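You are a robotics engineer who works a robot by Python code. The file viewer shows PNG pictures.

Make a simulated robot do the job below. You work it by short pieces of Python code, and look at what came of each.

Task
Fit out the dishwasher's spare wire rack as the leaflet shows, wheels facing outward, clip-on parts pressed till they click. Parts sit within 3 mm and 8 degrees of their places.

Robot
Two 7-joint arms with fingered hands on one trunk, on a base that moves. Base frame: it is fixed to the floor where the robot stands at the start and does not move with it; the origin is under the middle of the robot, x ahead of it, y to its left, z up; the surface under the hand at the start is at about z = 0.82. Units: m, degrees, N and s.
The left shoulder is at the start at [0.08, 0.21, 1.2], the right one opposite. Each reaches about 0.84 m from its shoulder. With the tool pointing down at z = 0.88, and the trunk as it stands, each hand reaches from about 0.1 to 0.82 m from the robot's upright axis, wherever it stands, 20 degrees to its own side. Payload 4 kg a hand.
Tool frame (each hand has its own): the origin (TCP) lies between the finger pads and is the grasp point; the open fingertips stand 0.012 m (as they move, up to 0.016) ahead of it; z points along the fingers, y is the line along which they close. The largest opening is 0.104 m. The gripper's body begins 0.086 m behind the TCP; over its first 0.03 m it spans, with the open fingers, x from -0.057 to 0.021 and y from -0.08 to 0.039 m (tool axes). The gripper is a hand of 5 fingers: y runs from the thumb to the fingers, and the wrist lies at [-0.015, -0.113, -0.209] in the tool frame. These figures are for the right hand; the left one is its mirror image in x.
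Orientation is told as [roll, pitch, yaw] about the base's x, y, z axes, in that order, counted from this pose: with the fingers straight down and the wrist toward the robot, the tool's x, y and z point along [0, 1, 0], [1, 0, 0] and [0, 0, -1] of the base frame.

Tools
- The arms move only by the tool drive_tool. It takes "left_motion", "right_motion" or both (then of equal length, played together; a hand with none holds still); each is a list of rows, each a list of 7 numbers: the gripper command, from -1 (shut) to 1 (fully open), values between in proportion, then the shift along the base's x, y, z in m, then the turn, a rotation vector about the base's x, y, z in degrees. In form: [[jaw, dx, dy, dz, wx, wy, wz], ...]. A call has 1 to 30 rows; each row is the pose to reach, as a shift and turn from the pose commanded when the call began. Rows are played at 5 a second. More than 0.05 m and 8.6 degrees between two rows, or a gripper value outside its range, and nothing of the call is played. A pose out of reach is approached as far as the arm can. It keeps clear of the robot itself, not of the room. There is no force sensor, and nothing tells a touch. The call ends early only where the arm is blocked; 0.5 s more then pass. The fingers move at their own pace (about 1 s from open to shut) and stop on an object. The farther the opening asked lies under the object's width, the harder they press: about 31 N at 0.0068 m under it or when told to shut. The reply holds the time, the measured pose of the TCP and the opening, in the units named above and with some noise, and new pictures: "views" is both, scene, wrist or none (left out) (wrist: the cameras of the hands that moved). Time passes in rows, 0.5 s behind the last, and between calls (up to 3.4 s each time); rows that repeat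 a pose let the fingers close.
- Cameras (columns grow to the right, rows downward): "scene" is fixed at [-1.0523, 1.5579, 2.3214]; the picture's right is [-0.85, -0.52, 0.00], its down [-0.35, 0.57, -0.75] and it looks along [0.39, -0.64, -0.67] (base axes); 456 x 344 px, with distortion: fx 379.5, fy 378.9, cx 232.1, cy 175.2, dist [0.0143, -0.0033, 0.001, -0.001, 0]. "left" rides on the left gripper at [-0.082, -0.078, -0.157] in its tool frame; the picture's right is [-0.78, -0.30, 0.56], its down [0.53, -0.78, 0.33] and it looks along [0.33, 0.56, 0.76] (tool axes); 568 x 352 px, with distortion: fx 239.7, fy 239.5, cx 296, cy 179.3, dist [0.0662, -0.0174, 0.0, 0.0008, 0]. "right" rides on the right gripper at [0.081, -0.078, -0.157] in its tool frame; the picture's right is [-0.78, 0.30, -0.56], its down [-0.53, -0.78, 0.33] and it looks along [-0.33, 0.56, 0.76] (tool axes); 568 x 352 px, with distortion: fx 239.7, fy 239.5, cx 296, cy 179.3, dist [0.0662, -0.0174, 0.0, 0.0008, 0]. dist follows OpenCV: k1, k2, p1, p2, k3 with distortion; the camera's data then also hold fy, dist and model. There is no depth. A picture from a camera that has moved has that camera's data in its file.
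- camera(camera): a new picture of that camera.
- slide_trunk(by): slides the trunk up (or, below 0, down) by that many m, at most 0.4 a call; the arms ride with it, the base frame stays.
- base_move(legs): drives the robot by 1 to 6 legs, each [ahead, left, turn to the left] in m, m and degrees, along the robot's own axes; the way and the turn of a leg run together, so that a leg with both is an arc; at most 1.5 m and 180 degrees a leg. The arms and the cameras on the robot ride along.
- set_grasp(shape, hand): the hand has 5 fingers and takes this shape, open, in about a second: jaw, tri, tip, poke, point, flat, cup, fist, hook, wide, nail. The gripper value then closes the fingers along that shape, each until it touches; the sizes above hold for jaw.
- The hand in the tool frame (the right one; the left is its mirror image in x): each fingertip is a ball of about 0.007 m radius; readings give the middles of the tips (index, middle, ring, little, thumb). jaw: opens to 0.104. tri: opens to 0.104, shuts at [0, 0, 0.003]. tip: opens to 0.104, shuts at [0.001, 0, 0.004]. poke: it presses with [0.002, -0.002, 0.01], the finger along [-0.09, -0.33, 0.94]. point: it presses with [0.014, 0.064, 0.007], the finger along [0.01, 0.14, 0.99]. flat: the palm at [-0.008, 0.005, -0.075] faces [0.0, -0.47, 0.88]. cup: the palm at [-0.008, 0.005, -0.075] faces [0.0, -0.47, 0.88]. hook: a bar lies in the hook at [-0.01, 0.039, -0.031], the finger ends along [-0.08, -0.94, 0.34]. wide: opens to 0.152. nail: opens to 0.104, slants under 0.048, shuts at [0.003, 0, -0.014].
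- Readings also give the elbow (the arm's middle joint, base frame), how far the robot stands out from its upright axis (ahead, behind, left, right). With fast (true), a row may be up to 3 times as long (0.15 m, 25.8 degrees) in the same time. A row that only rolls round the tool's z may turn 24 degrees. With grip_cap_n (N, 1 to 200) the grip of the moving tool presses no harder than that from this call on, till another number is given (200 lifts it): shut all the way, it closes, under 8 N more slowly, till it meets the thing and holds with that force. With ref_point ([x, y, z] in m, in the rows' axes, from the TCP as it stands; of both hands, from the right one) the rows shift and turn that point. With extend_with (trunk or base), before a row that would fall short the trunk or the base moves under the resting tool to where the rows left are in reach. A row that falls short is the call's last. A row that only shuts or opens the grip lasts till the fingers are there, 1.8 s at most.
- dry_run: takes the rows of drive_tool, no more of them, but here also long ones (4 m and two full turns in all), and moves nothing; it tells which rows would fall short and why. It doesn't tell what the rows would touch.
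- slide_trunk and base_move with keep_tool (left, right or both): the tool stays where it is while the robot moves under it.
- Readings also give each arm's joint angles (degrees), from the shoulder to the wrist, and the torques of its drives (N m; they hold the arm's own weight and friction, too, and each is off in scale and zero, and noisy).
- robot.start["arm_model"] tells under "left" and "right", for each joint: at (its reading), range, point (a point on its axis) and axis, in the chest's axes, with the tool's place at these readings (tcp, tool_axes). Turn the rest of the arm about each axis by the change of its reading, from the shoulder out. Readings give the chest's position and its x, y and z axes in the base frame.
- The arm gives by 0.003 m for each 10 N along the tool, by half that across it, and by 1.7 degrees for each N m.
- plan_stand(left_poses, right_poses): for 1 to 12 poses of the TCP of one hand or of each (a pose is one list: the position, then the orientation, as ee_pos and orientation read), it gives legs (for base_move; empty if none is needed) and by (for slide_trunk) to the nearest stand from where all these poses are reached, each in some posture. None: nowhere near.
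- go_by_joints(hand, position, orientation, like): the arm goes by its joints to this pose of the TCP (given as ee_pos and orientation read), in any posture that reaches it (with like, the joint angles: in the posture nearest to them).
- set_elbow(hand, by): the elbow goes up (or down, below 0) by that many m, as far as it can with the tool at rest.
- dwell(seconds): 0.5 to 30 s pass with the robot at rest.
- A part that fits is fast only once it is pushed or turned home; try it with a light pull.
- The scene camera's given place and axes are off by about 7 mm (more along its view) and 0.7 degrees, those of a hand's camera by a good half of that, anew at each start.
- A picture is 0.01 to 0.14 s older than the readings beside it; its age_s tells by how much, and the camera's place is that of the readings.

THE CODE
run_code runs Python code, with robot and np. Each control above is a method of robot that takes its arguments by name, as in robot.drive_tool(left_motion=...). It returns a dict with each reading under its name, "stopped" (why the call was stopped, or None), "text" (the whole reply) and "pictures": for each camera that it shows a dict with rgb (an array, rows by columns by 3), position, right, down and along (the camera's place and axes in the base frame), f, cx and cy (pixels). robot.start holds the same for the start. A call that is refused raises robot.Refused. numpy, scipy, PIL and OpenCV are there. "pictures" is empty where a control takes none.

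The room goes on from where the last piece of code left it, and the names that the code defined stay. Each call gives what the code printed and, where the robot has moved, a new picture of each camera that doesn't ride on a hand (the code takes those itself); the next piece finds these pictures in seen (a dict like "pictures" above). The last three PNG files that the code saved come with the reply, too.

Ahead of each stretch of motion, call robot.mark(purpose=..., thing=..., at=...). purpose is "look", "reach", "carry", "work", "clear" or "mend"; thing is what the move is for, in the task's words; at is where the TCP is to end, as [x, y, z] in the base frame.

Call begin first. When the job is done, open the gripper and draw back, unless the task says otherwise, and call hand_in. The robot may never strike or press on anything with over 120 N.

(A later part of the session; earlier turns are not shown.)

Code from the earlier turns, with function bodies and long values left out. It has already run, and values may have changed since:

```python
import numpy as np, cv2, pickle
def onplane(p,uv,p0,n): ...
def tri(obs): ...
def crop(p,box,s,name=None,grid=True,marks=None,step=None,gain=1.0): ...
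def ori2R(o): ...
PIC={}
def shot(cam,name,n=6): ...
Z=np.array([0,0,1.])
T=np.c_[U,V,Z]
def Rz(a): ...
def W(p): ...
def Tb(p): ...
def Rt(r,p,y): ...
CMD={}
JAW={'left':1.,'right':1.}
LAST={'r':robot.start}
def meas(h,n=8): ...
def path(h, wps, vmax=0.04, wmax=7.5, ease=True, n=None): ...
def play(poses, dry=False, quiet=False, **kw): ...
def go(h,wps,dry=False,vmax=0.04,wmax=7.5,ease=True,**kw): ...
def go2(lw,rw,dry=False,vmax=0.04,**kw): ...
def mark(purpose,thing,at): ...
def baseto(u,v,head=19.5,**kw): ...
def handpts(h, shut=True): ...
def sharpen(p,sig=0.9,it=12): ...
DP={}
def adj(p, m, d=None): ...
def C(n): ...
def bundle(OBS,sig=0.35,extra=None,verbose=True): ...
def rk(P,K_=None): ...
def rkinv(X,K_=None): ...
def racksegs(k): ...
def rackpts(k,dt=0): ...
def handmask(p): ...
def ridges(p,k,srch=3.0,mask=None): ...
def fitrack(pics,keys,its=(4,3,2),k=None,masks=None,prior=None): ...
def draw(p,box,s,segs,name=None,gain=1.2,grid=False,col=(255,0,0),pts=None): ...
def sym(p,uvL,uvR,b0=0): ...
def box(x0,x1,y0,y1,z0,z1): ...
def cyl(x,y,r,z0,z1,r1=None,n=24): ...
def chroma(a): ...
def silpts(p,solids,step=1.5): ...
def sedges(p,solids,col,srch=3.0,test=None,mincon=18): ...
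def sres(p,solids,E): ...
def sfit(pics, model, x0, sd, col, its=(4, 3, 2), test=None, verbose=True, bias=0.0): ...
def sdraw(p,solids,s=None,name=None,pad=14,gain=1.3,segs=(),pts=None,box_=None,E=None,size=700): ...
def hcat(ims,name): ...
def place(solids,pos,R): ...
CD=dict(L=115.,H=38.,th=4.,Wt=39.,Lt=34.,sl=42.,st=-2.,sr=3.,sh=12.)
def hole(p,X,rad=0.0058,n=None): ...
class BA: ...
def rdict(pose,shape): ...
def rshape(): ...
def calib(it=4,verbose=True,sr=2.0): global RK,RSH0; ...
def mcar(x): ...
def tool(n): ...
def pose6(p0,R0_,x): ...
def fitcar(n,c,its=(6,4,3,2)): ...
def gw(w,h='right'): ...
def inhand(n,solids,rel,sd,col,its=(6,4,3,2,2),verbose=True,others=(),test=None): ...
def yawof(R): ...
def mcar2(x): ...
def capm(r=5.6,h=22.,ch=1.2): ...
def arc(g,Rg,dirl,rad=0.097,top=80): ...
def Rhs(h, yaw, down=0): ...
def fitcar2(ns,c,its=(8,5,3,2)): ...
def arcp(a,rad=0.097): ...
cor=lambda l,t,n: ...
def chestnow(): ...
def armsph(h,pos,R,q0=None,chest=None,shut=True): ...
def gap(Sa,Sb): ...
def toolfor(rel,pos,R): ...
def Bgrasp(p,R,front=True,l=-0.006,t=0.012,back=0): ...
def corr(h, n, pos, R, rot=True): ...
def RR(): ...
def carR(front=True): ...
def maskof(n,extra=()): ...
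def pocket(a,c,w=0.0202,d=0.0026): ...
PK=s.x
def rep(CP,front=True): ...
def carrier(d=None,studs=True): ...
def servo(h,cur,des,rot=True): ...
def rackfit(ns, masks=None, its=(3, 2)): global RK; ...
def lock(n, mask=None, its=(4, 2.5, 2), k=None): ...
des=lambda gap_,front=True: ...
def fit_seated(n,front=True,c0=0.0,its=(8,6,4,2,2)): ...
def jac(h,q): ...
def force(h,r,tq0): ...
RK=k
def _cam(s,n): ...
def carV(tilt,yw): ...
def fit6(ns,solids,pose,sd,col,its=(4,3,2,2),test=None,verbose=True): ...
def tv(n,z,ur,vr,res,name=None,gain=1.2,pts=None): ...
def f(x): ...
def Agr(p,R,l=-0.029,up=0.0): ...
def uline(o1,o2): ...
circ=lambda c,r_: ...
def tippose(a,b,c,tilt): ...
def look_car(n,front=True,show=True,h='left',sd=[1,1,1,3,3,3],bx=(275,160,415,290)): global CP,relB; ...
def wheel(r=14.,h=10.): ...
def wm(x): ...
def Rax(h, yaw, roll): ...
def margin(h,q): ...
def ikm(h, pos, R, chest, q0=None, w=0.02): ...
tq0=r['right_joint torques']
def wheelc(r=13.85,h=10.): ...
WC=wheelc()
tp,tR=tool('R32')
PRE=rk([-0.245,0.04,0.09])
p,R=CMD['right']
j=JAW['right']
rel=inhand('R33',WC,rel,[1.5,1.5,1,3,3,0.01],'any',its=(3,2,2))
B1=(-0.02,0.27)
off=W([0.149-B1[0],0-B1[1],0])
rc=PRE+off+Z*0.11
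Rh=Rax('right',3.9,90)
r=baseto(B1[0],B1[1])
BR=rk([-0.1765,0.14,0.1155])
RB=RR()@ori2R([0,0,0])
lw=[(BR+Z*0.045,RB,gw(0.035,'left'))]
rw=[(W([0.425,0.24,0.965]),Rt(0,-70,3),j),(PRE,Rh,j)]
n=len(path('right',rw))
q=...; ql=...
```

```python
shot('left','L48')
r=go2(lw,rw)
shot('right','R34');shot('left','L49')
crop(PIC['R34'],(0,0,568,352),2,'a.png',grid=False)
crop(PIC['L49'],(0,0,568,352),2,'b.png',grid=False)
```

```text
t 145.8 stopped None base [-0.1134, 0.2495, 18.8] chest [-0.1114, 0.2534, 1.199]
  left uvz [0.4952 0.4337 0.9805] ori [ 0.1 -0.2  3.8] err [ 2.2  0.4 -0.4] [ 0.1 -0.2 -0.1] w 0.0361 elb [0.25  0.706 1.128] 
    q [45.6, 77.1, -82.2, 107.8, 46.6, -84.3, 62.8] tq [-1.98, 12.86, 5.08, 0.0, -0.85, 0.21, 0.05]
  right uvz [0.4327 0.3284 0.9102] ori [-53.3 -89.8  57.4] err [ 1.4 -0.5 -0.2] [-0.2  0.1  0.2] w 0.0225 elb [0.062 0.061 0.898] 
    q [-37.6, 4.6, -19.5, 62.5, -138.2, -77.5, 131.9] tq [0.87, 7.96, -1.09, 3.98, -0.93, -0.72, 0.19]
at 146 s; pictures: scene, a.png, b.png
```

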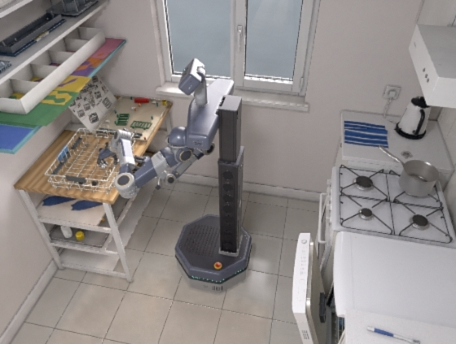

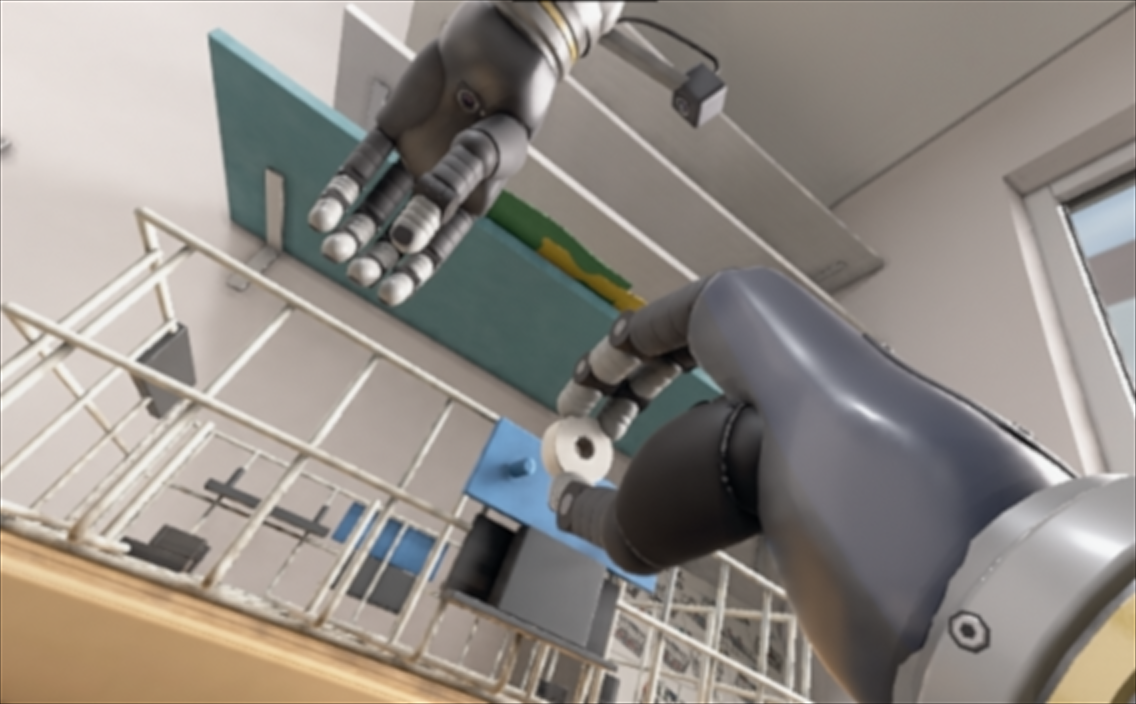

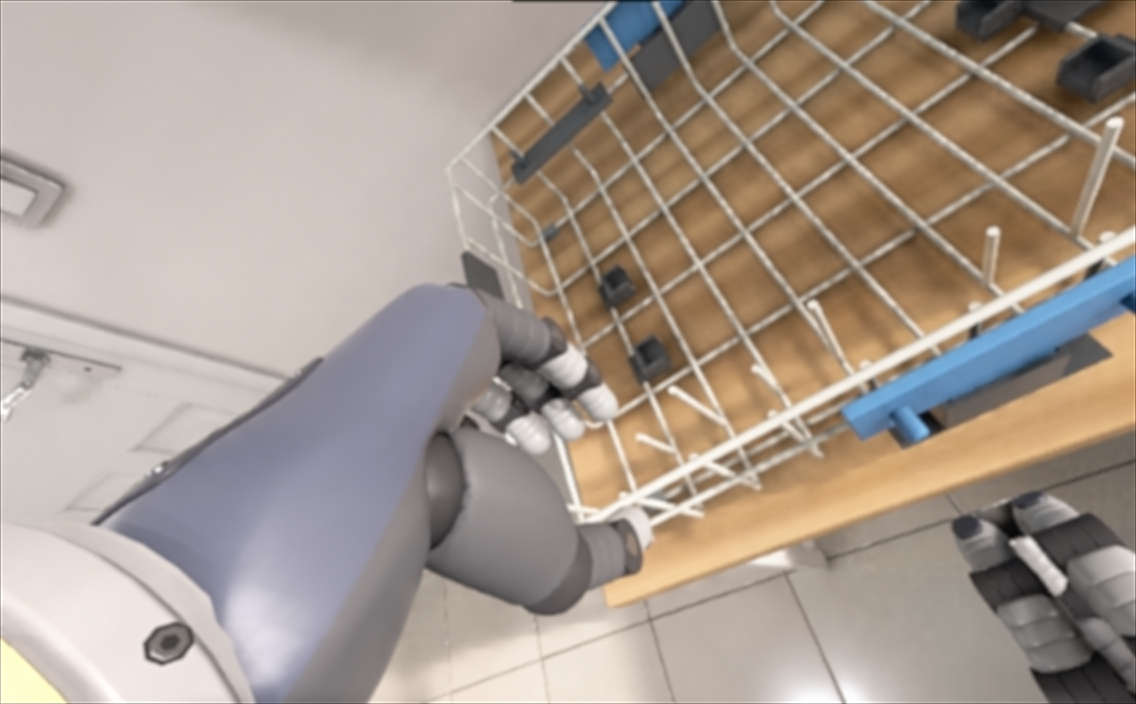

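```python
print(CD,PK)
def armmask(n,h,pad=0.004):
    # spheres of the other hand, as hulls
    tp,tR=meas(h,2);s=handpts(h,True);out=[]
    for x in s:
        c=tp+tR@x[:3];out.append(c+(x[3]+pad)*np.array([[1,0,0],[-1,0,0],[0,1,0],[0,-1,0],[0,0,1],[0,0,-1]])*1.2)
    return out
mL=maskof('L49',armmask('L49','right'));mR=maskof('R34',armmask('R34','left'))
for pics,ms in [([C('L48')],[maskof('L48')]),([C('L49')],[mL]),([C('R34')],[mR])]:
    k=fitrack(pics,['u','v','yaw'],(5,3,2),RK,ms)
k=fitrack([C('L48'),C('L49'),C('R34')],['u','v','yaw'],(5,3,2),RK,[maskof('L48'),mL,mR])
draw(C('R34'),(0,90,420,352),3,[rk(s,k) for s in racksegs(k)],'a.png',gain=1)
draw(C('L49'),(200,0,568,300),3,[rk(s,k) for s in racksegs(k)],'b.png',gain=1)
```

```text
{'L': np.float64(114.59420508305642), 'H': np.float64(38.517143633396735), 'th': np.float64(5.8852413527500085), 'Wt': np.float64(37.89571740086193), 'Lt': np.float64(34.8234742796626), 'sl': 40.0, 'st': 0.0, 'sr': 3.8, 'sh': 11.0} [-0.18556141  0.0724712   0.02024725  0.00313114]
n [650] med 0.13 {'u': 0.677, 'v': 0.3044, 'yaw': 3.8992}
n [630] med 0.203 {'u': 0.6765, 'v': 0.3055, 'yaw': 3.7988}
n [159] med 0.245 {'u': 0.6776, 'v': 0.3066, 'yaw': 3.5938}
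n [642, 637, 161] med 0.334 {'u': 0.6769, 'v': 0.305, 'yaw': 3.8368}
at 146 s; pictures: a.png, b.png
```

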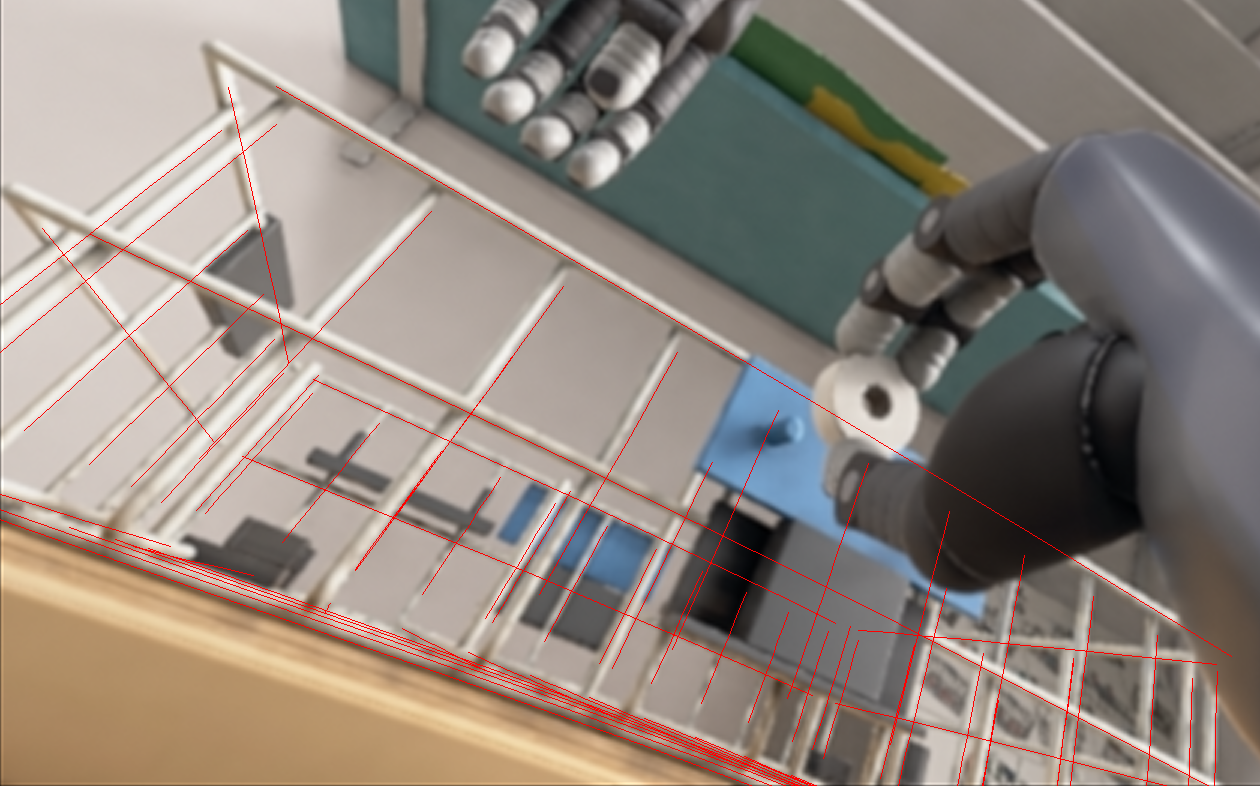

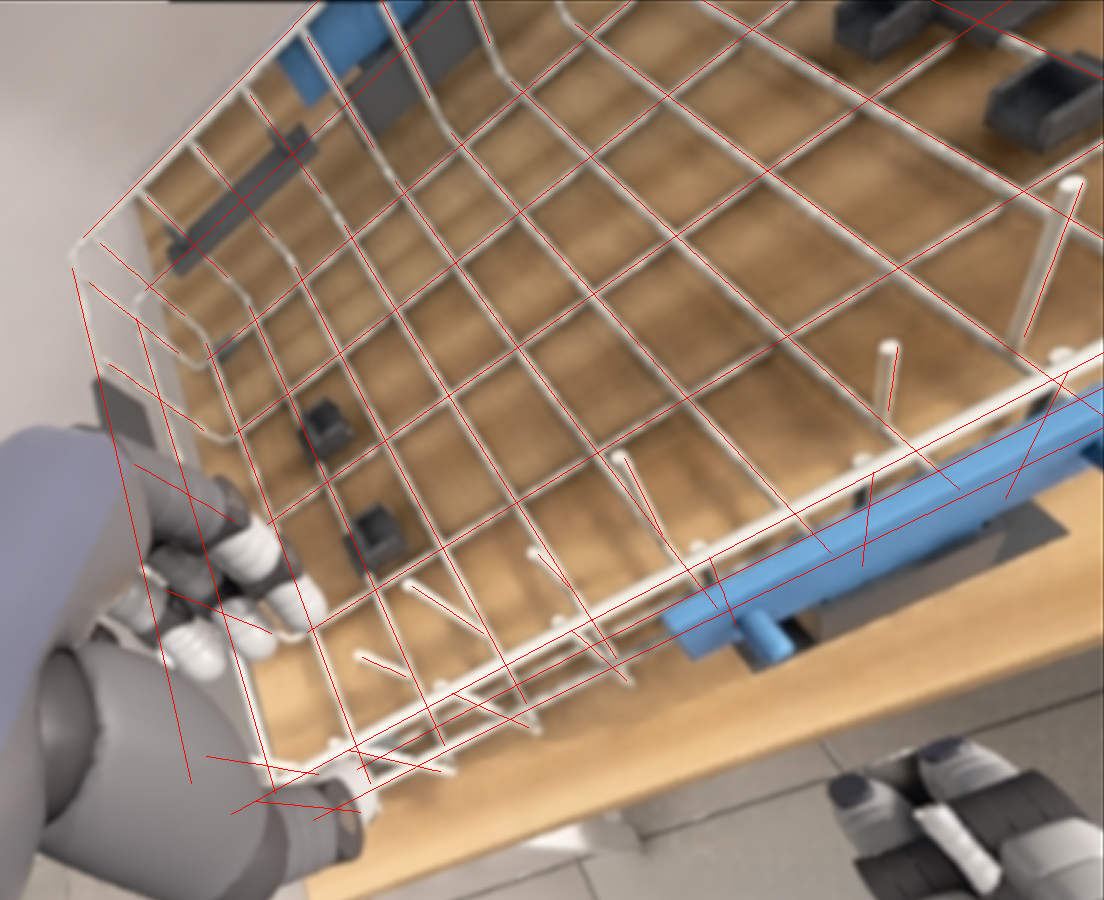

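```python
RK.update(u=0.6769,v=0.305,yaw=3.84)
lock('L49',mL);lock('R34',mR)
rel=inhand('R34',WC,rel,[1,1,0.5,2,2,0.01],'any',its=(3,2,2));print((rel[0]*1e3).round(1),rel[1][:,2].round(3));wp=LAST['pose']
cp0=(rk([PK[0],0,PK[1]+0.0193]),carR(True))
cp=fit6(['R34','L49'],carrier(None,False),cp0,[1.5,1.5,1.5,1,1,1],'blue',its=(4,3,2,2))
print(rkinv(cp[0])*1e3,(RR().T@cp[1]).round(3))
def pinm(b): return [np.r_[cyl(b,0,3.6,3,12.5),cyl(b,0,2.0,14.5,14.5)]*1e-3]
S=place(carrier(None,False),*cp);P_=place(pinm(-40)+pinm(40),*cp)
hcat([sdraw(sharpen(C('R34')),P_+place(WC,*wp),box_=(225,195,315,265),size=750),sdraw(sharpen(C('L49')),P_+place(WC,*wp),box_=(415,180,560,320),size=700)],'a.png')
hcat([crop(sharpen(C('R34')),(245,218,280,248),20),crop(sharpen(C('L49')),(438,195,473,230),20)],'b.png')
```

```text
lock L49 638 med 0.08 [-0.6 -0.2  0.4] [ 0.03 -0.15  0.  ]
lock R34 266 med 0.2 [-0.7 -2.4 -2. ] [-0.12  0.19  0.18]
n [66] med 0.3 x [-1.06  0.57  0.18 -0.2  -0.   -0.  ] sd [0.24 0.25 0.43 1.6  1.46 0.01]
[-0.8 -0.4  5.1] [-0.022 -0.005 -1.   ]
n [93, 172] med 0.2 x [-0.34 -2.15 -0.94  0.69  0.72  0.32] sd [0.1  0.1  0.05 0.14 0.08 0.13]
[-184.61945864    0.34124199   89.61903796] [[ 0.013 -0.012 -1.   ]
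 [-1.     0.005 -0.013]
 [ 0.006  1.    -0.012]]
at 146 s; pictures: a.png, b.png
```

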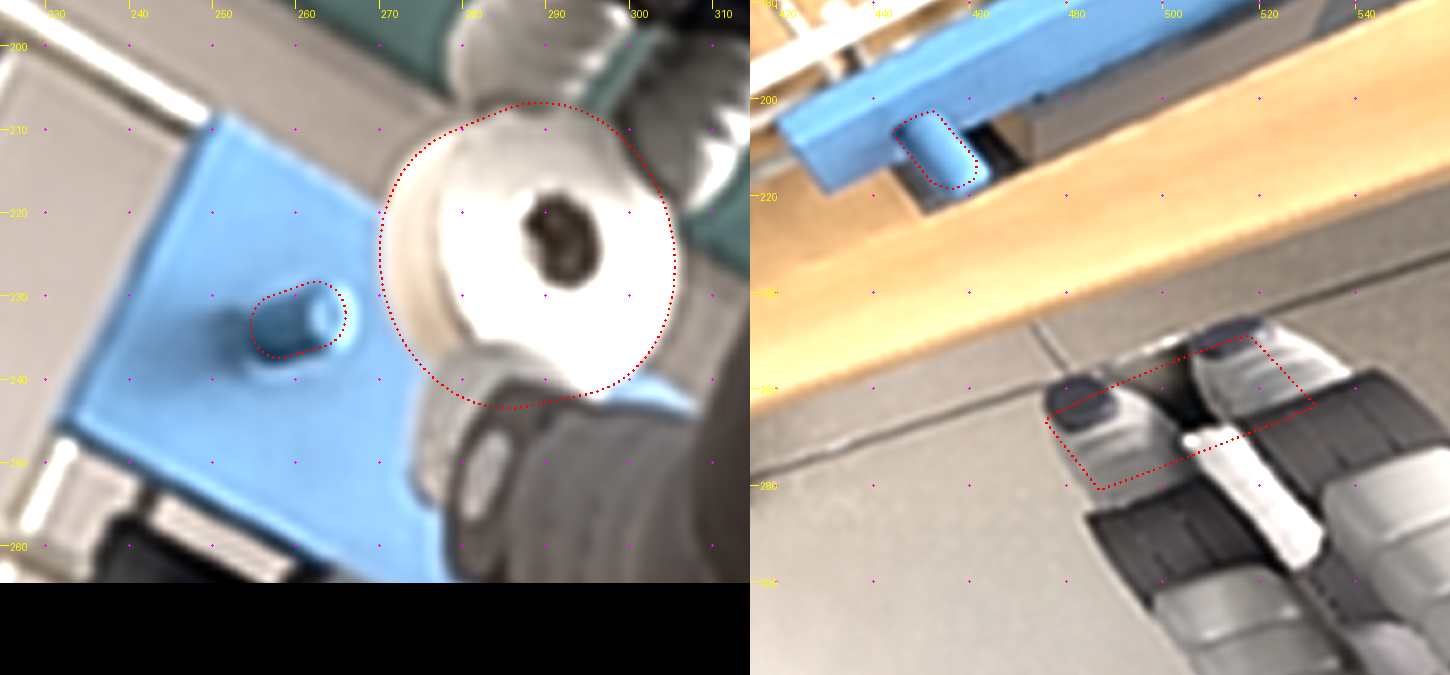

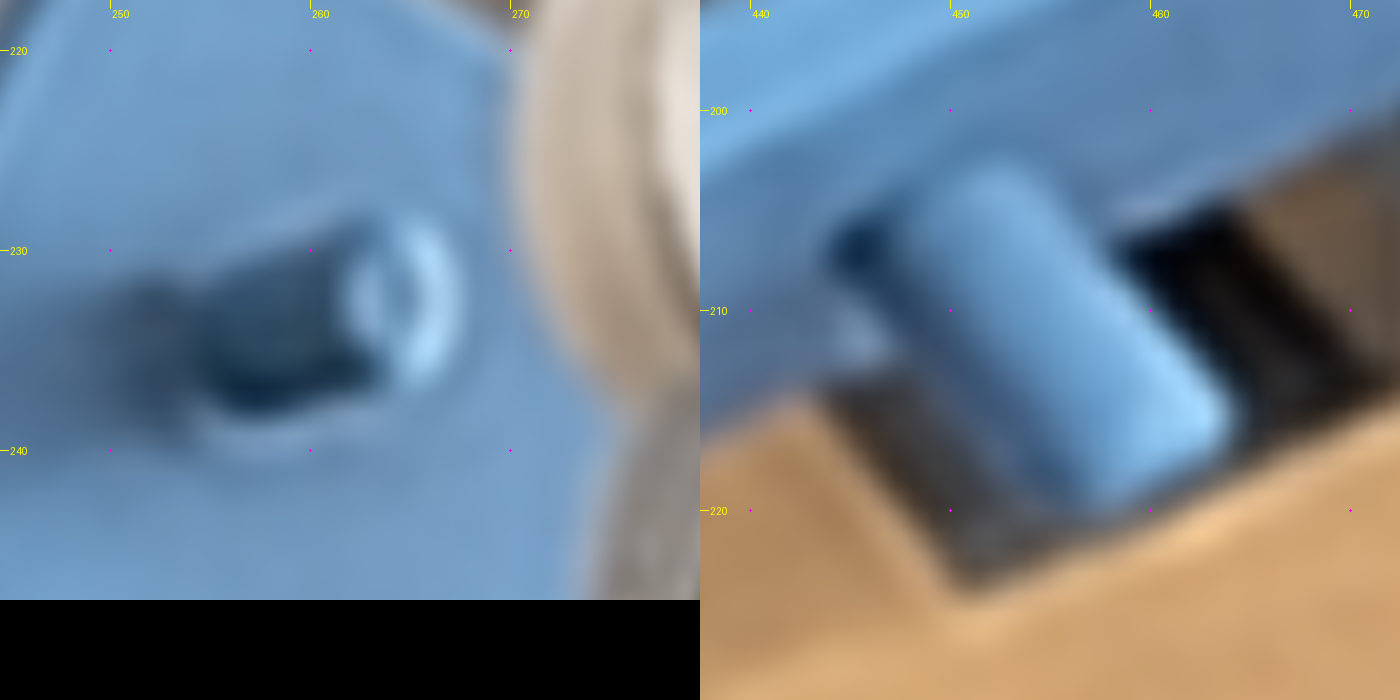

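```python
tip,e=tri([(C('R34'),(264.6,232.4)),(C('L49'),(460.7,218))]);print(rkinv(tip)*1e3,e)
bs,e=tri([(C('R34'),(257.6,234)),(C('L49'),(449.5,205.5))]);print(rkinv(bs)*1e3,e)
print('wheel',rkinv(wp[0])*1e3,(RR().T@wp[1][:,2]).round(3))
h=hole(C('R34'),wp[0]+wp[1][:,2]*0.005,0.0065,wp[1][:,2]);print(h,rkinv(onplane(C('R34'),h,wp[0]+wp[1][:,2]*0.005,wp[1][:,2]))*1e3)
tp,tR=tool('R34');print('tool',rkinv(tp)*1e3,(RR().T@tR).round(3),'cmd',rkinv(CMD['right'][0])*1e3)
ft=tp+np.array(LAST['r']['right_fingertips'])@tR.T
print(rkinv(ft)*1e3)
draw(sharpen(C('L49')),(455,230,568,320),9,[],'a.png',pts=ft[[0,1,4]],grid=True)
tl,tlR=tool('L49');print('left',rkinv(tl)*1e3,rkinv(CMD['left'][0])*1e3)
```

```text
[-200.60451075   39.33318602   88.91980189] [[0.1, 0.0], [-0.1, 0.0]]
[-188.44067228   40.25824953   88.80491631] [[0.4, 0.2], [-0.6, 0.1]]
wheel [-238.67446645   37.86207037   89.3960709 ] [-1.    -0.027 -0.002]
(np.float64(292.1115084198162), np.float64(222.81557518939937)) [-243.6730236    37.66702083   90.46938277]
tool [-243.79154653   38.63340069   89.79965069] [[-0.004  0.003  1.   ]
 [ 1.     0.001  0.004]
 [-0.001  1.    -0.003]] cmd [-243.38150824   40.30619383   90.        ]
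[[-239.98110369   47.66371854  105.98031461]
 [-241.39640755   29.45790791  106.89975717]
 [-309.98464346   12.33282362   86.52954896]
 [-313.54137261    1.51535789   84.84963439]
 [-241.54290889   37.02844507   71.19379821]]
left [-174.6968562   141.15910729  159.1968899 ] [-174.95791168  140.35848732  160.5       ]
at 146 s; pictures: a.png
```

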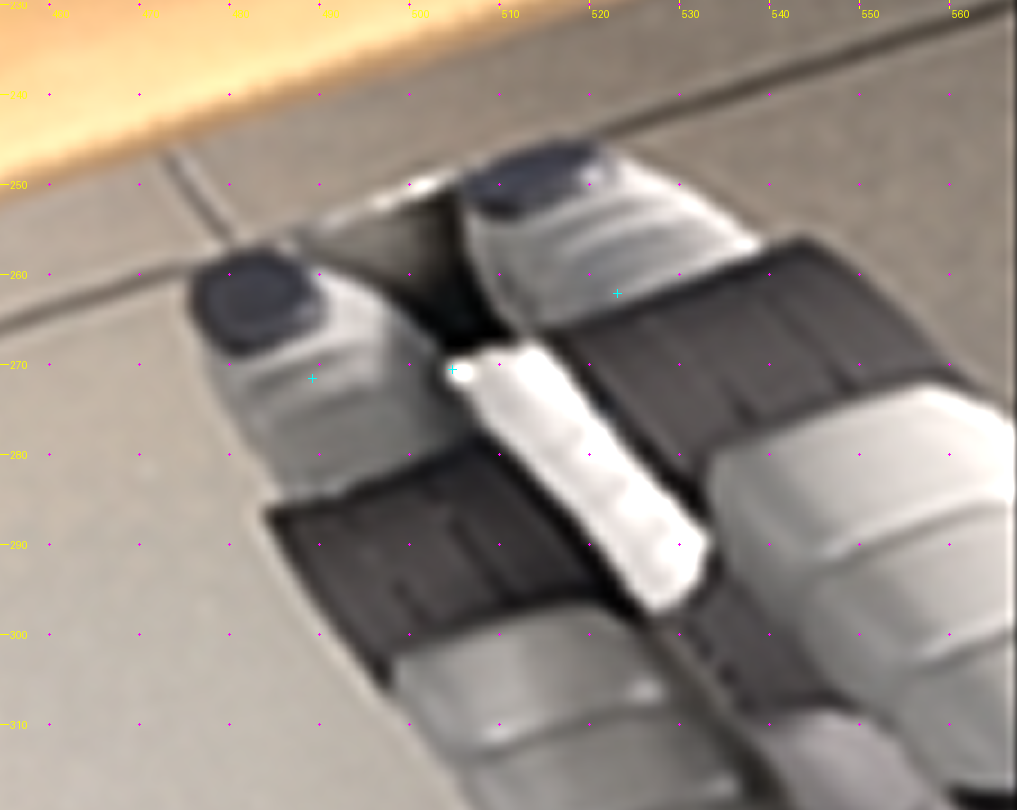

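```python
A_,B_=RR()[:,0],RR()[:,1]
pl=CMD['left'][0]+RR()@np.array([-0.0008,0,-0.046]);Rl=CMD['left'][1]
pr=CMD['right'][0]+RR()@np.array([0.029,0.0018,-0.0008]);Rr=CMD['right'][1]
mark('carry','wheel',pr)
n=4
L=path('left',[(pl,Rl,gw(0.026,'left'))],n=n)+[(pl,Rl,-1.)]*2
Rr_=path('right',[(pr,Rr,JAW['right'])],n=n+2)
r=play({'left':L,'right':Rr_},grip_cap_n=12)
shot('right','R35');shot('left','L50')
hcat([crop(sharpen(C('R35')),(225,180,345,290),6),crop(sharpen(C('L50')),(380,170,568,352),4)],'a.png')
crop(PIC['L50'],(0,0,568,352),2,'b.png',grid=False)
```

```text
t 147.4 stopped None base [-0.1134, 0.2495, 18.8] chest [-0.1102, 0.2537, 1.2]
  left uvz [0.4938 0.4331 0.9346] ori [ 0.1 -0.2  3.8] err [ 1.7 -0.2 -0.3] [ 0.1 -0.2 -0.1] w 0.01 elb [0.242 0.706 1.103] 
    q [46.9, 72.0, -88.7, 107.0, 39.7, -79.5, 64.4] tq [-1.8, 12.32, 5.02, 0.73, -0.8, 0.18, 0.02]
  right uvz [0.4627 0.3313 0.9091] ori [-58.  -89.8  61.8] err [ 2.6 -1.3 -0.5] [-0.2  0.1 -0.1] w 0.0228 elb [0.082 0.076 0.899] 
    q [-36.0, 8.9, -18.7, 57.5, -138.6, -76.4, 134.7] tq [0.42, 7.9, -0.91, 4.41, -0.85, -0.64, 0.13]
at 148 s; pictures: scene, a.png, b.png
```

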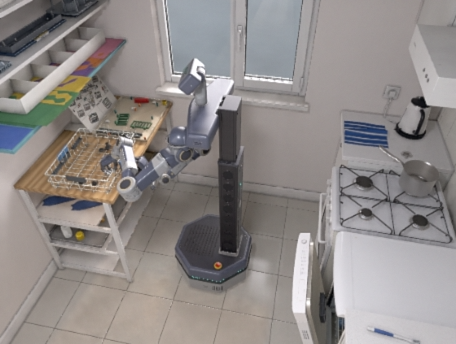

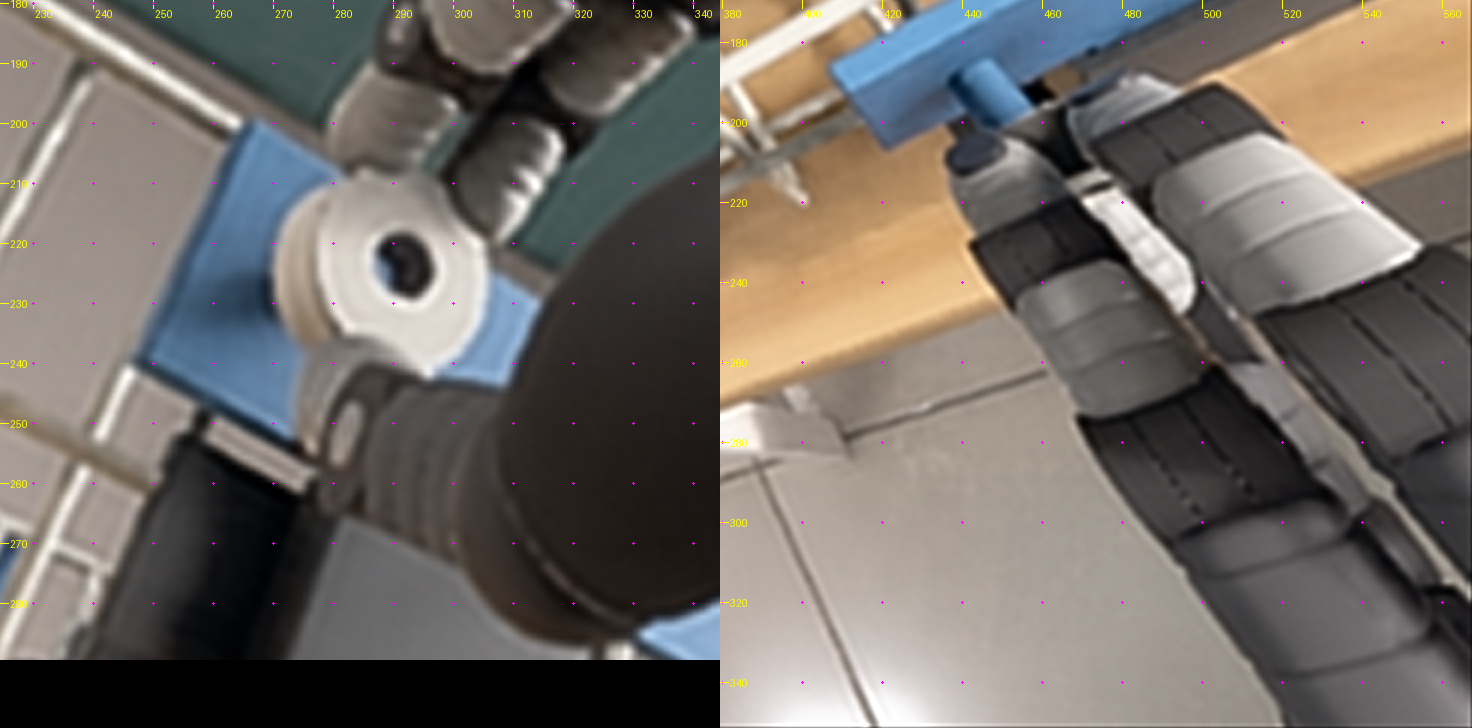

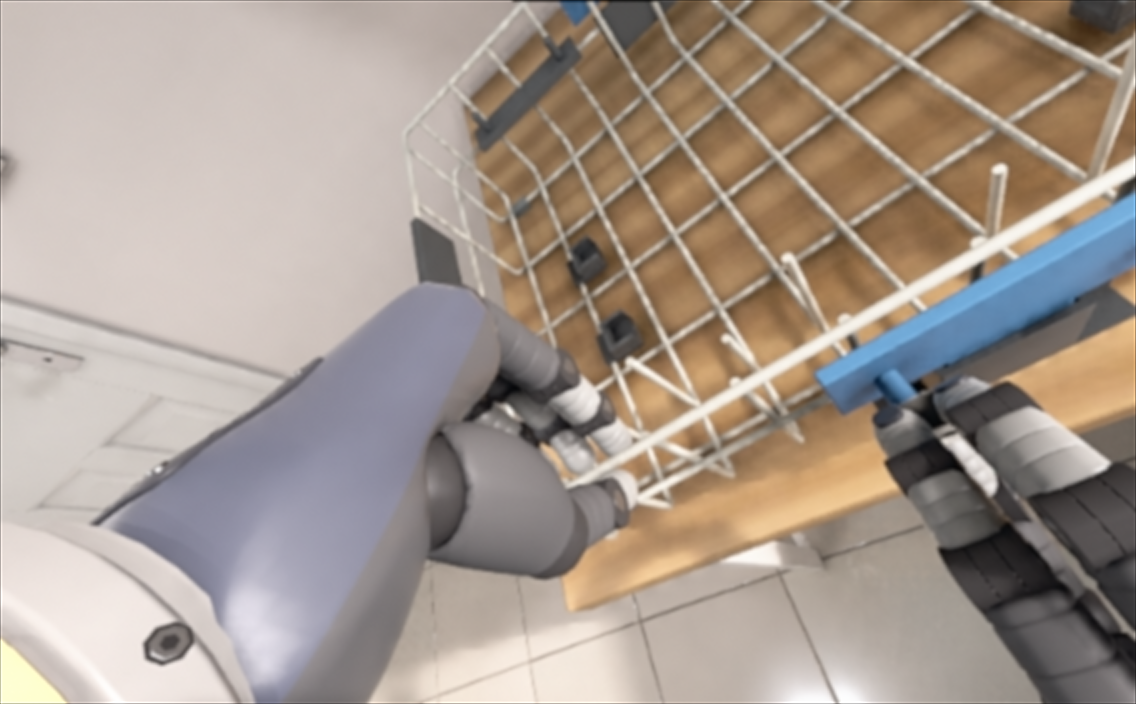

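```python
mL=maskof('L50',armmask('L50','right'));mR=maskof('R35',armmask('R35','left'))
DP['R35']=DP['R34'].copy();DP['L50']=DP['L49'].copy()
lock('L50',mL);lock('R35',mR)
CARF=cp;PINF={40:(tip+bs)/2}
rel=inhand('R35',WC,rel,[1,1,0.5,2,2,0.01],'any',its=(3,2,2));wp=LAST['pose']
print('wheel',rkinv(wp[0])*1e3)
h=hole(C('R35'),wp[0]+wp[1][:,2]*0.005,0.0065,wp[1][:,2]);print(h,rkinv(onplane(C('R35'),h,wp[0]+wp[1][:,2]*0.005,wp[1][:,2]))*1e3)
c2=fit6(['R35'],carrier(None,False),cp,[1.5,1.5,0.1,.01,.01,.01],'blue',its=(2,2),test=lambda p,q,ci,co:q[0]<268 or (q[0]<278 and q[1]<204));print(rkinv(c2[0])*1e3,rkinv(cp[0])*1e3)
S=place(carrier(None,False),*cp)
hcat([sdraw(sharpen(C('R35')),S[:1]+place(WC,*wp),box_=(235,190,325,270),size=750,pts=[tip]),sdraw(sharpen(C('L50')),S[:1]+place(WC,*wp),box_=(400,165,500,245),size=750,pts=[tip,bs])],'a.png')
```

```text
lock L50 542 med 0.1 [ 0.6 -0.8 -0.2] [-0.04 -0.21 -0.05]
lock R35 274 med 0.23 [ 0.  -1.2 -1.1] [-0.02  0.16  0.22]
n [68] med 0.27 x [-0.05  0.29  0.13 -0.63  0.54 -0.  ] sd [0.23 0.24 0.43 1.58 1.44 0.01]
wheel [-209.06995258   39.66800467   87.31570972]
(np.float64(292.1481771946845), np.float64(223.0482811766986)) [-214.08245153   39.50348768   88.45198019]
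n [48] med 0.18 x [-0.31 -1.1   0.01  0.    0.    0.  ] sd [0.12 0.14 0.1  0.01 0.01 0.01]
[-184.61561584    0.64992751   88.5170281 ] [-184.61945864    0.34124199   89.61903796]
at 148 s; pictures: a.png
```

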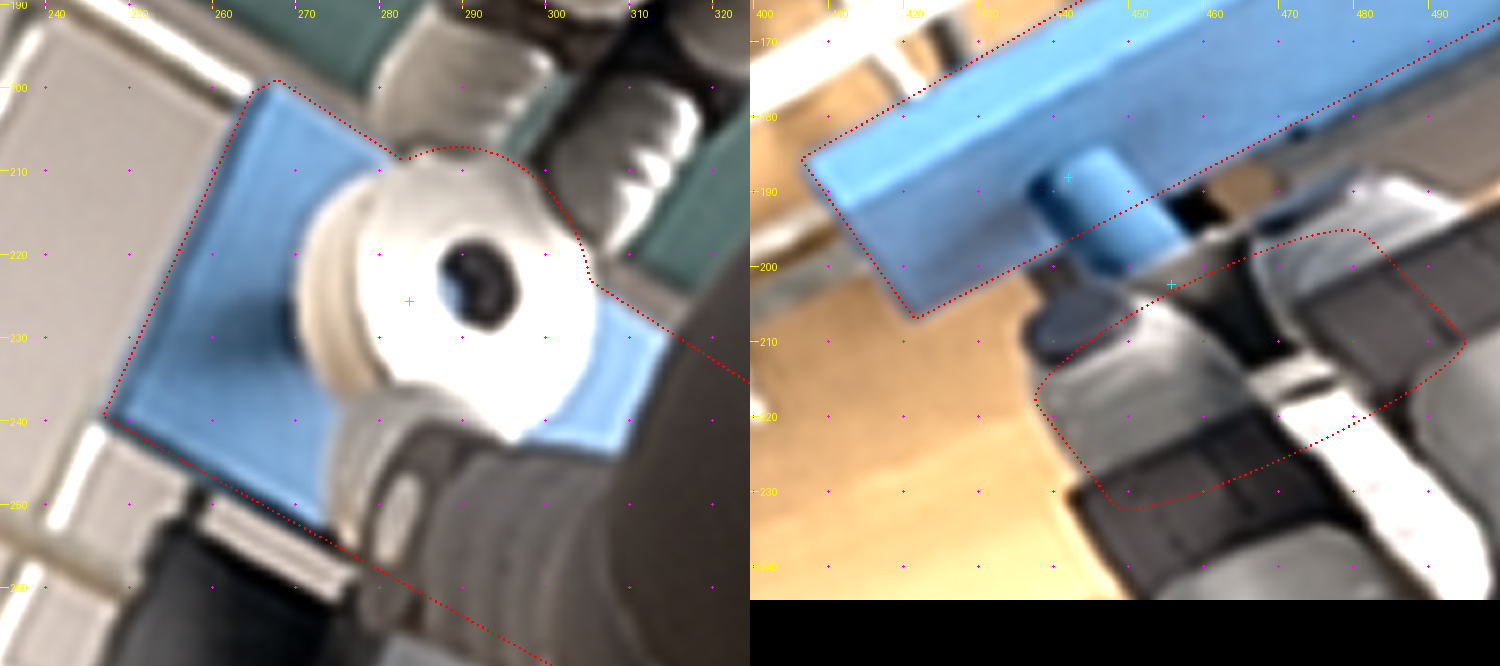

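```python
r=LAST['r'];tq0=r['right_joint torques'];tql=r['left_joint torques']
p0=CMD['right'][0]+RR()@np.array([0,0.0006,-0.0005]);Rr=CMD['right'][1];j=JAW['right']
mark('work','wheel',p0+A_*0.015)
def step(h,ps,R,j,tq,**kw):
    r=play({h:[(p,R,j) for p in ps]},quiet=True,**kw);m=meas(h,4)
    print('cmd',(rkinv(ps[-1])*1e3).round(1),'act',(rkinv(m[0])*1e3).round(1),'F',(force(h,r,tq)@Rz(RK['yaw'])).round(1),'w',r[h+'_grip_width'],r['left_grip_width'],r['stopped']);return r
r=step('right',[p0+A_*d for d in(0.002,0.005,0.008,0.011)],Rr,j,tq0)
shot('right','R36');shot('left','L51')
hcat([crop(sharpen(C('R36')),(235,185,335,275),7),crop(sharpen(C('L51')),(400,160,510,250),7)],'a.png')
```

```text
cmd [-203.4   42.7   88.7] act [-201.5   42.4   88.7] F [-0.8  1.5  0.1] w 0.0228 0.0028 None
at 149 s; pictures: scene, a.png
```

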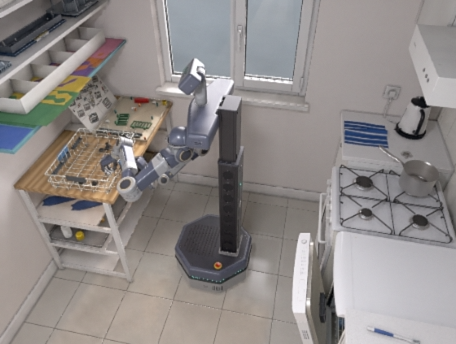

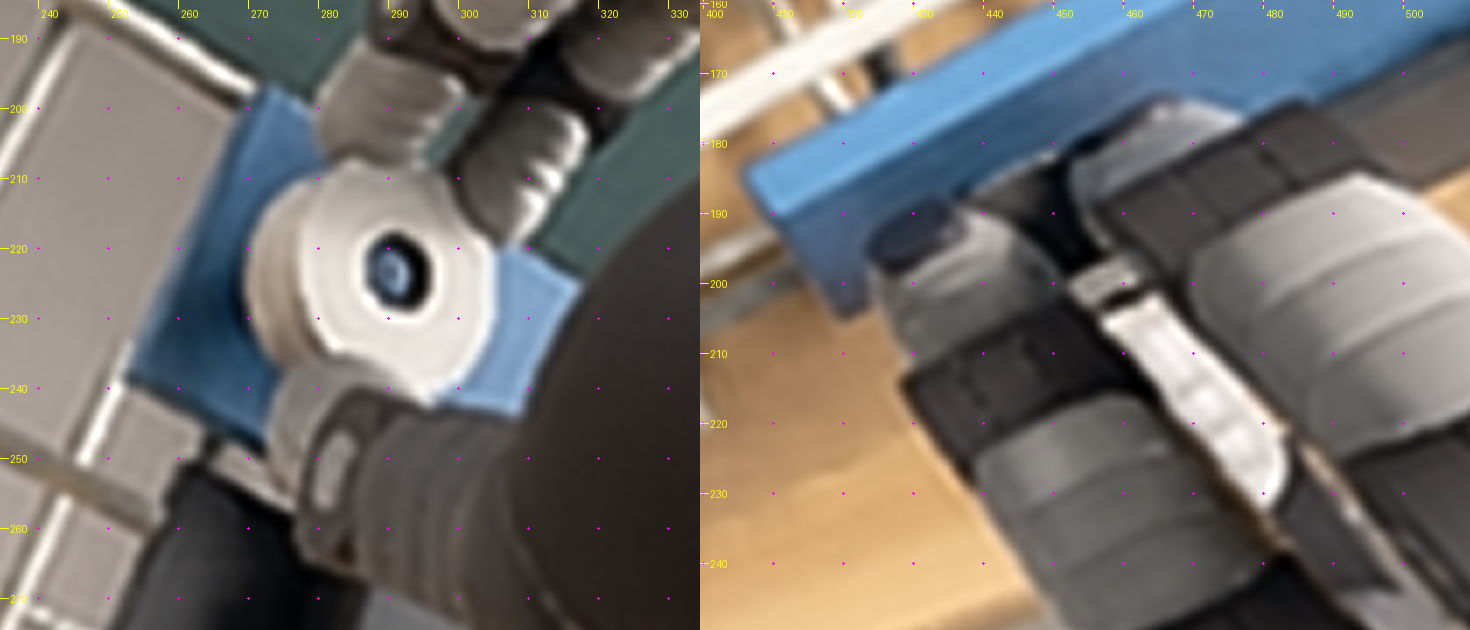

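```python
r=step('right',[p0+A_*d for d in(0.0135,0.016)],Rr,j,tq0);print(force('left',r,tql))
shot('right','R37');shot('left','L52')
hcat([crop(sharpen(C('R37')),(235,185,335,275),7),crop(sharpen(C('L52')),(400,160,510,250),7)],'a.png')
```

```text
cmd [-198.4   42.7   88.7] act [-199.9   42.7   88.4] F [-3.1  0.3 -0.4] w 0.0228 0.0028 None
[ 2.2 -0.4  0.4]
at 150 s; pictures: scene, a.png
```

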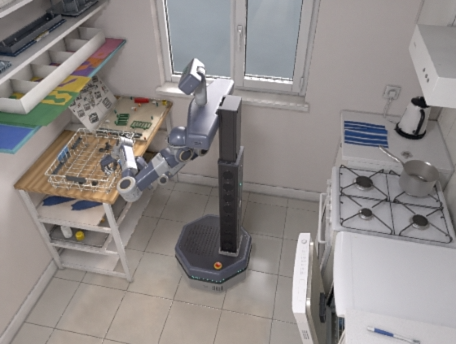

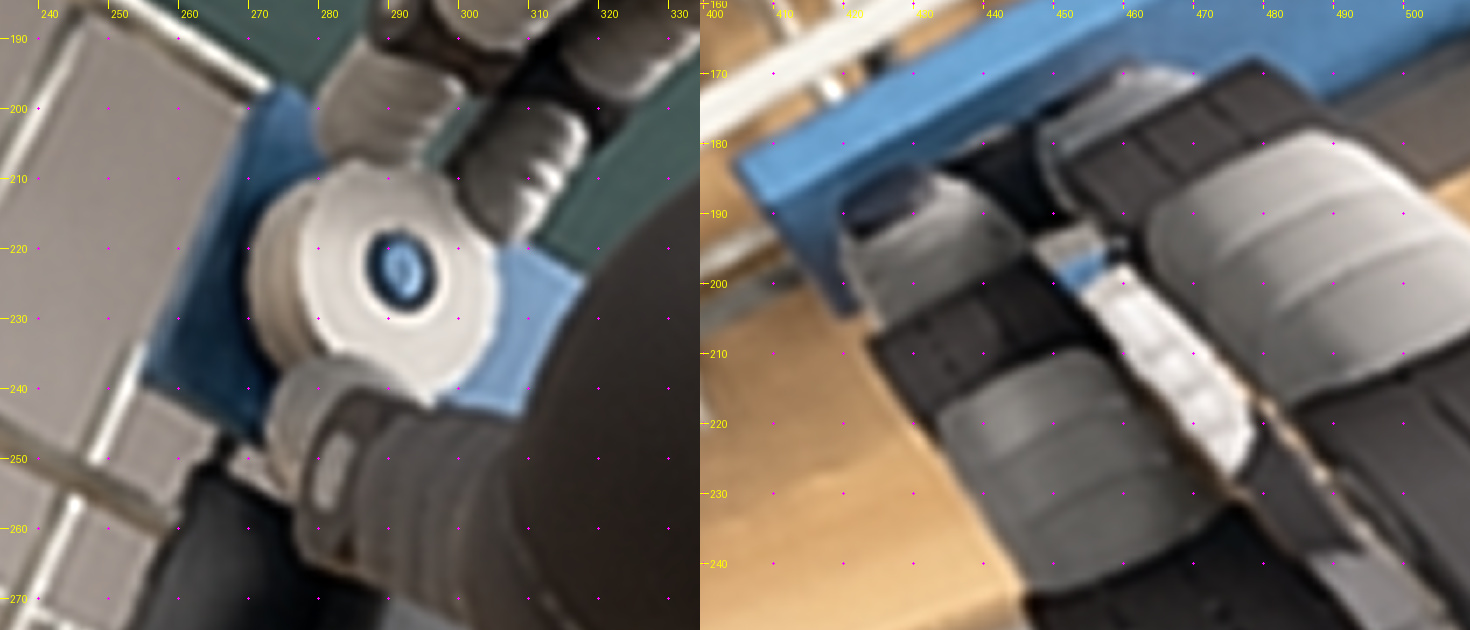

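```python
r=step('right',[p0+A_*d for d in(0.0185,0.021)],Rr,j,tq0);print(force('left',r,tql))
shot('right','R38');shot('left','L53')
hcat([crop(sharpen(C('R38')),(235,185,335,275),7),crop(sharpen(C('L53')),(400,160,510,250),7)],'a.png')
```

```text
cmd [-193.4   42.7   88.7] act [-196.1   44.6   89.3] F [-10.7   0.3  -1.4] w 0.0232 0.0028 None
[2.3 0.1 1.5]
at 151 s; pictures: scene, a.png
```

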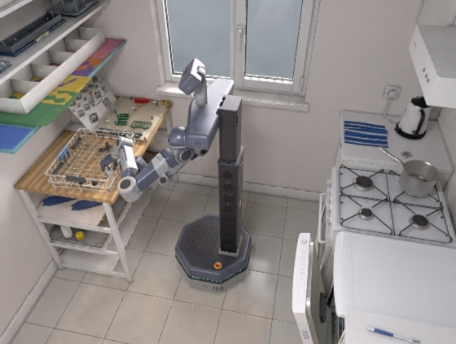

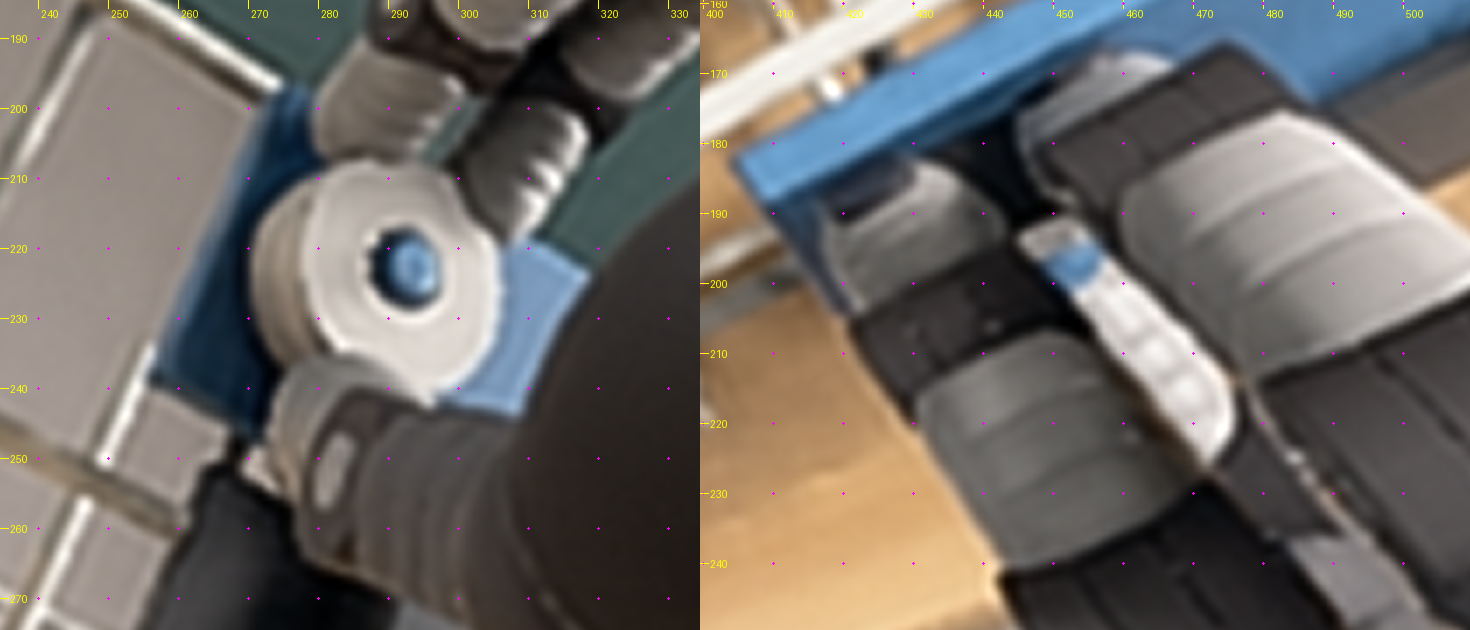

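```python
r=step('right',[p0+A_*d for d in(0.024,)],Rr,j,tq0);print(force('left',r,tql))
shot('right','R39');shot('left','L54')
r=step('right',[p0+A_*d for d in(0.019,0.0145)],Rr,j,tq0);print(force('left',r,tql))
shot('right','R40');shot('left','L55')
hcat([crop(sharpen(C(n)),(235,185,335,275),6) for n in('R39','R40')],'a.png')
hcat([crop(sharpen(C(n)),(400,160,510,250),6) for n in('L54','L55')],'b.png')
```

```text
cmd [-190.4   42.7   88.7] act [-196.    44.6   89.1] F [-14.9   0.8  -1.4] w 0.0228 0.0026 None
[ 2.8 -0.1  1.2]
cmd [-199.9   42.7   88.7] act [-198.2   43.3   89. ] F [-1.6  1.2 -0.6] w 0.0231 0.0023 None
[ 1.1 -0.3  0.8]
at 152 s; pictures: scene, a.png, b.png
```

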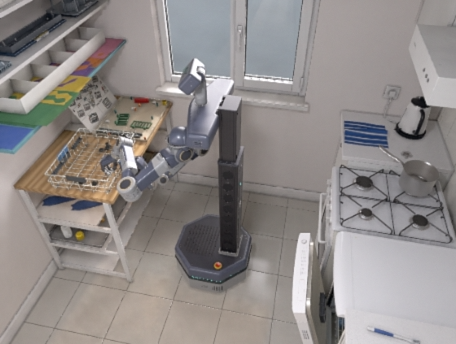

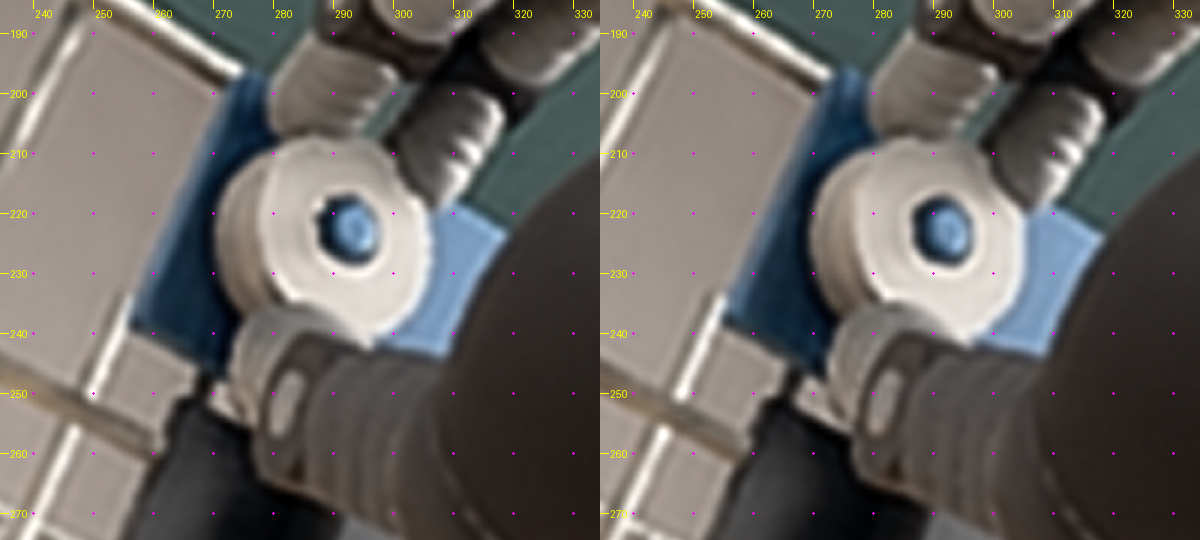

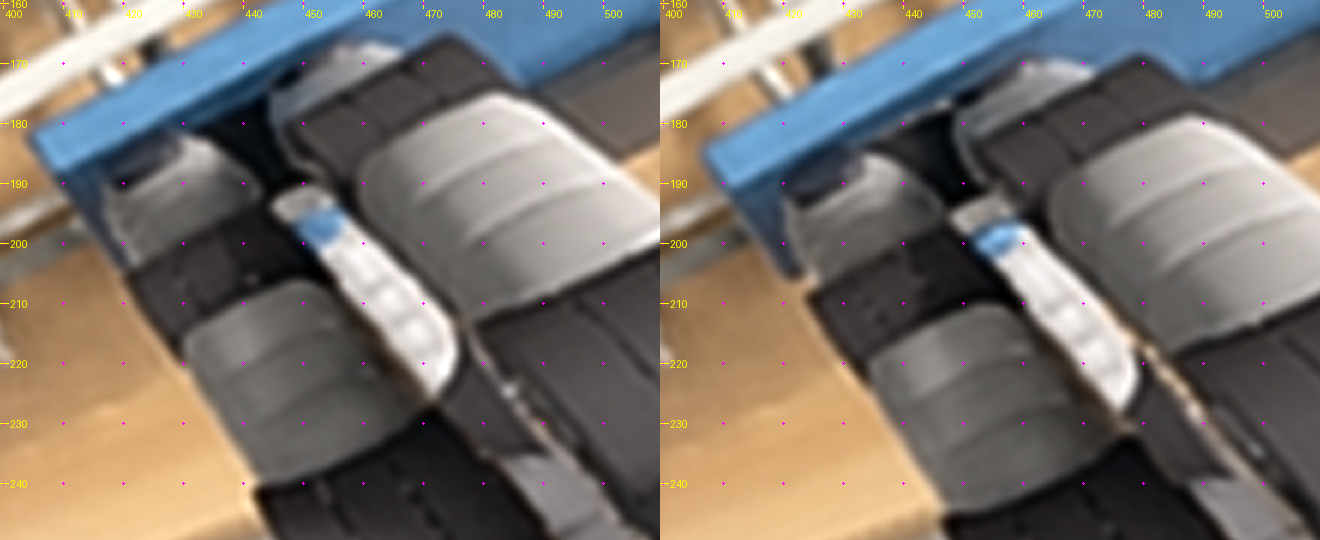

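```python
r=step('right',[p0+A_*d for d in(0.0105,)],Rr,j,tq0);print(force('left',r,tql))
shot('right','R41');shot('left','L56')
hcat([crop(sharpen(C(n)),(235,185,335,275),6) for n in('R36','R41')],'a.png')
hcat([crop(sharpen(C(n)),(400,160,510,250),6) for n in('L51','L56')],'b.png')
```

```text
cmd [-203.9   42.7   88.7] act [-202.2   42.7   89.5] F [2.2 2.1 0.3] w 0.0226 0.0023 None
[ 2.  -1.   0.5]
at 152 s; pictures: scene, a.png, b.png
```

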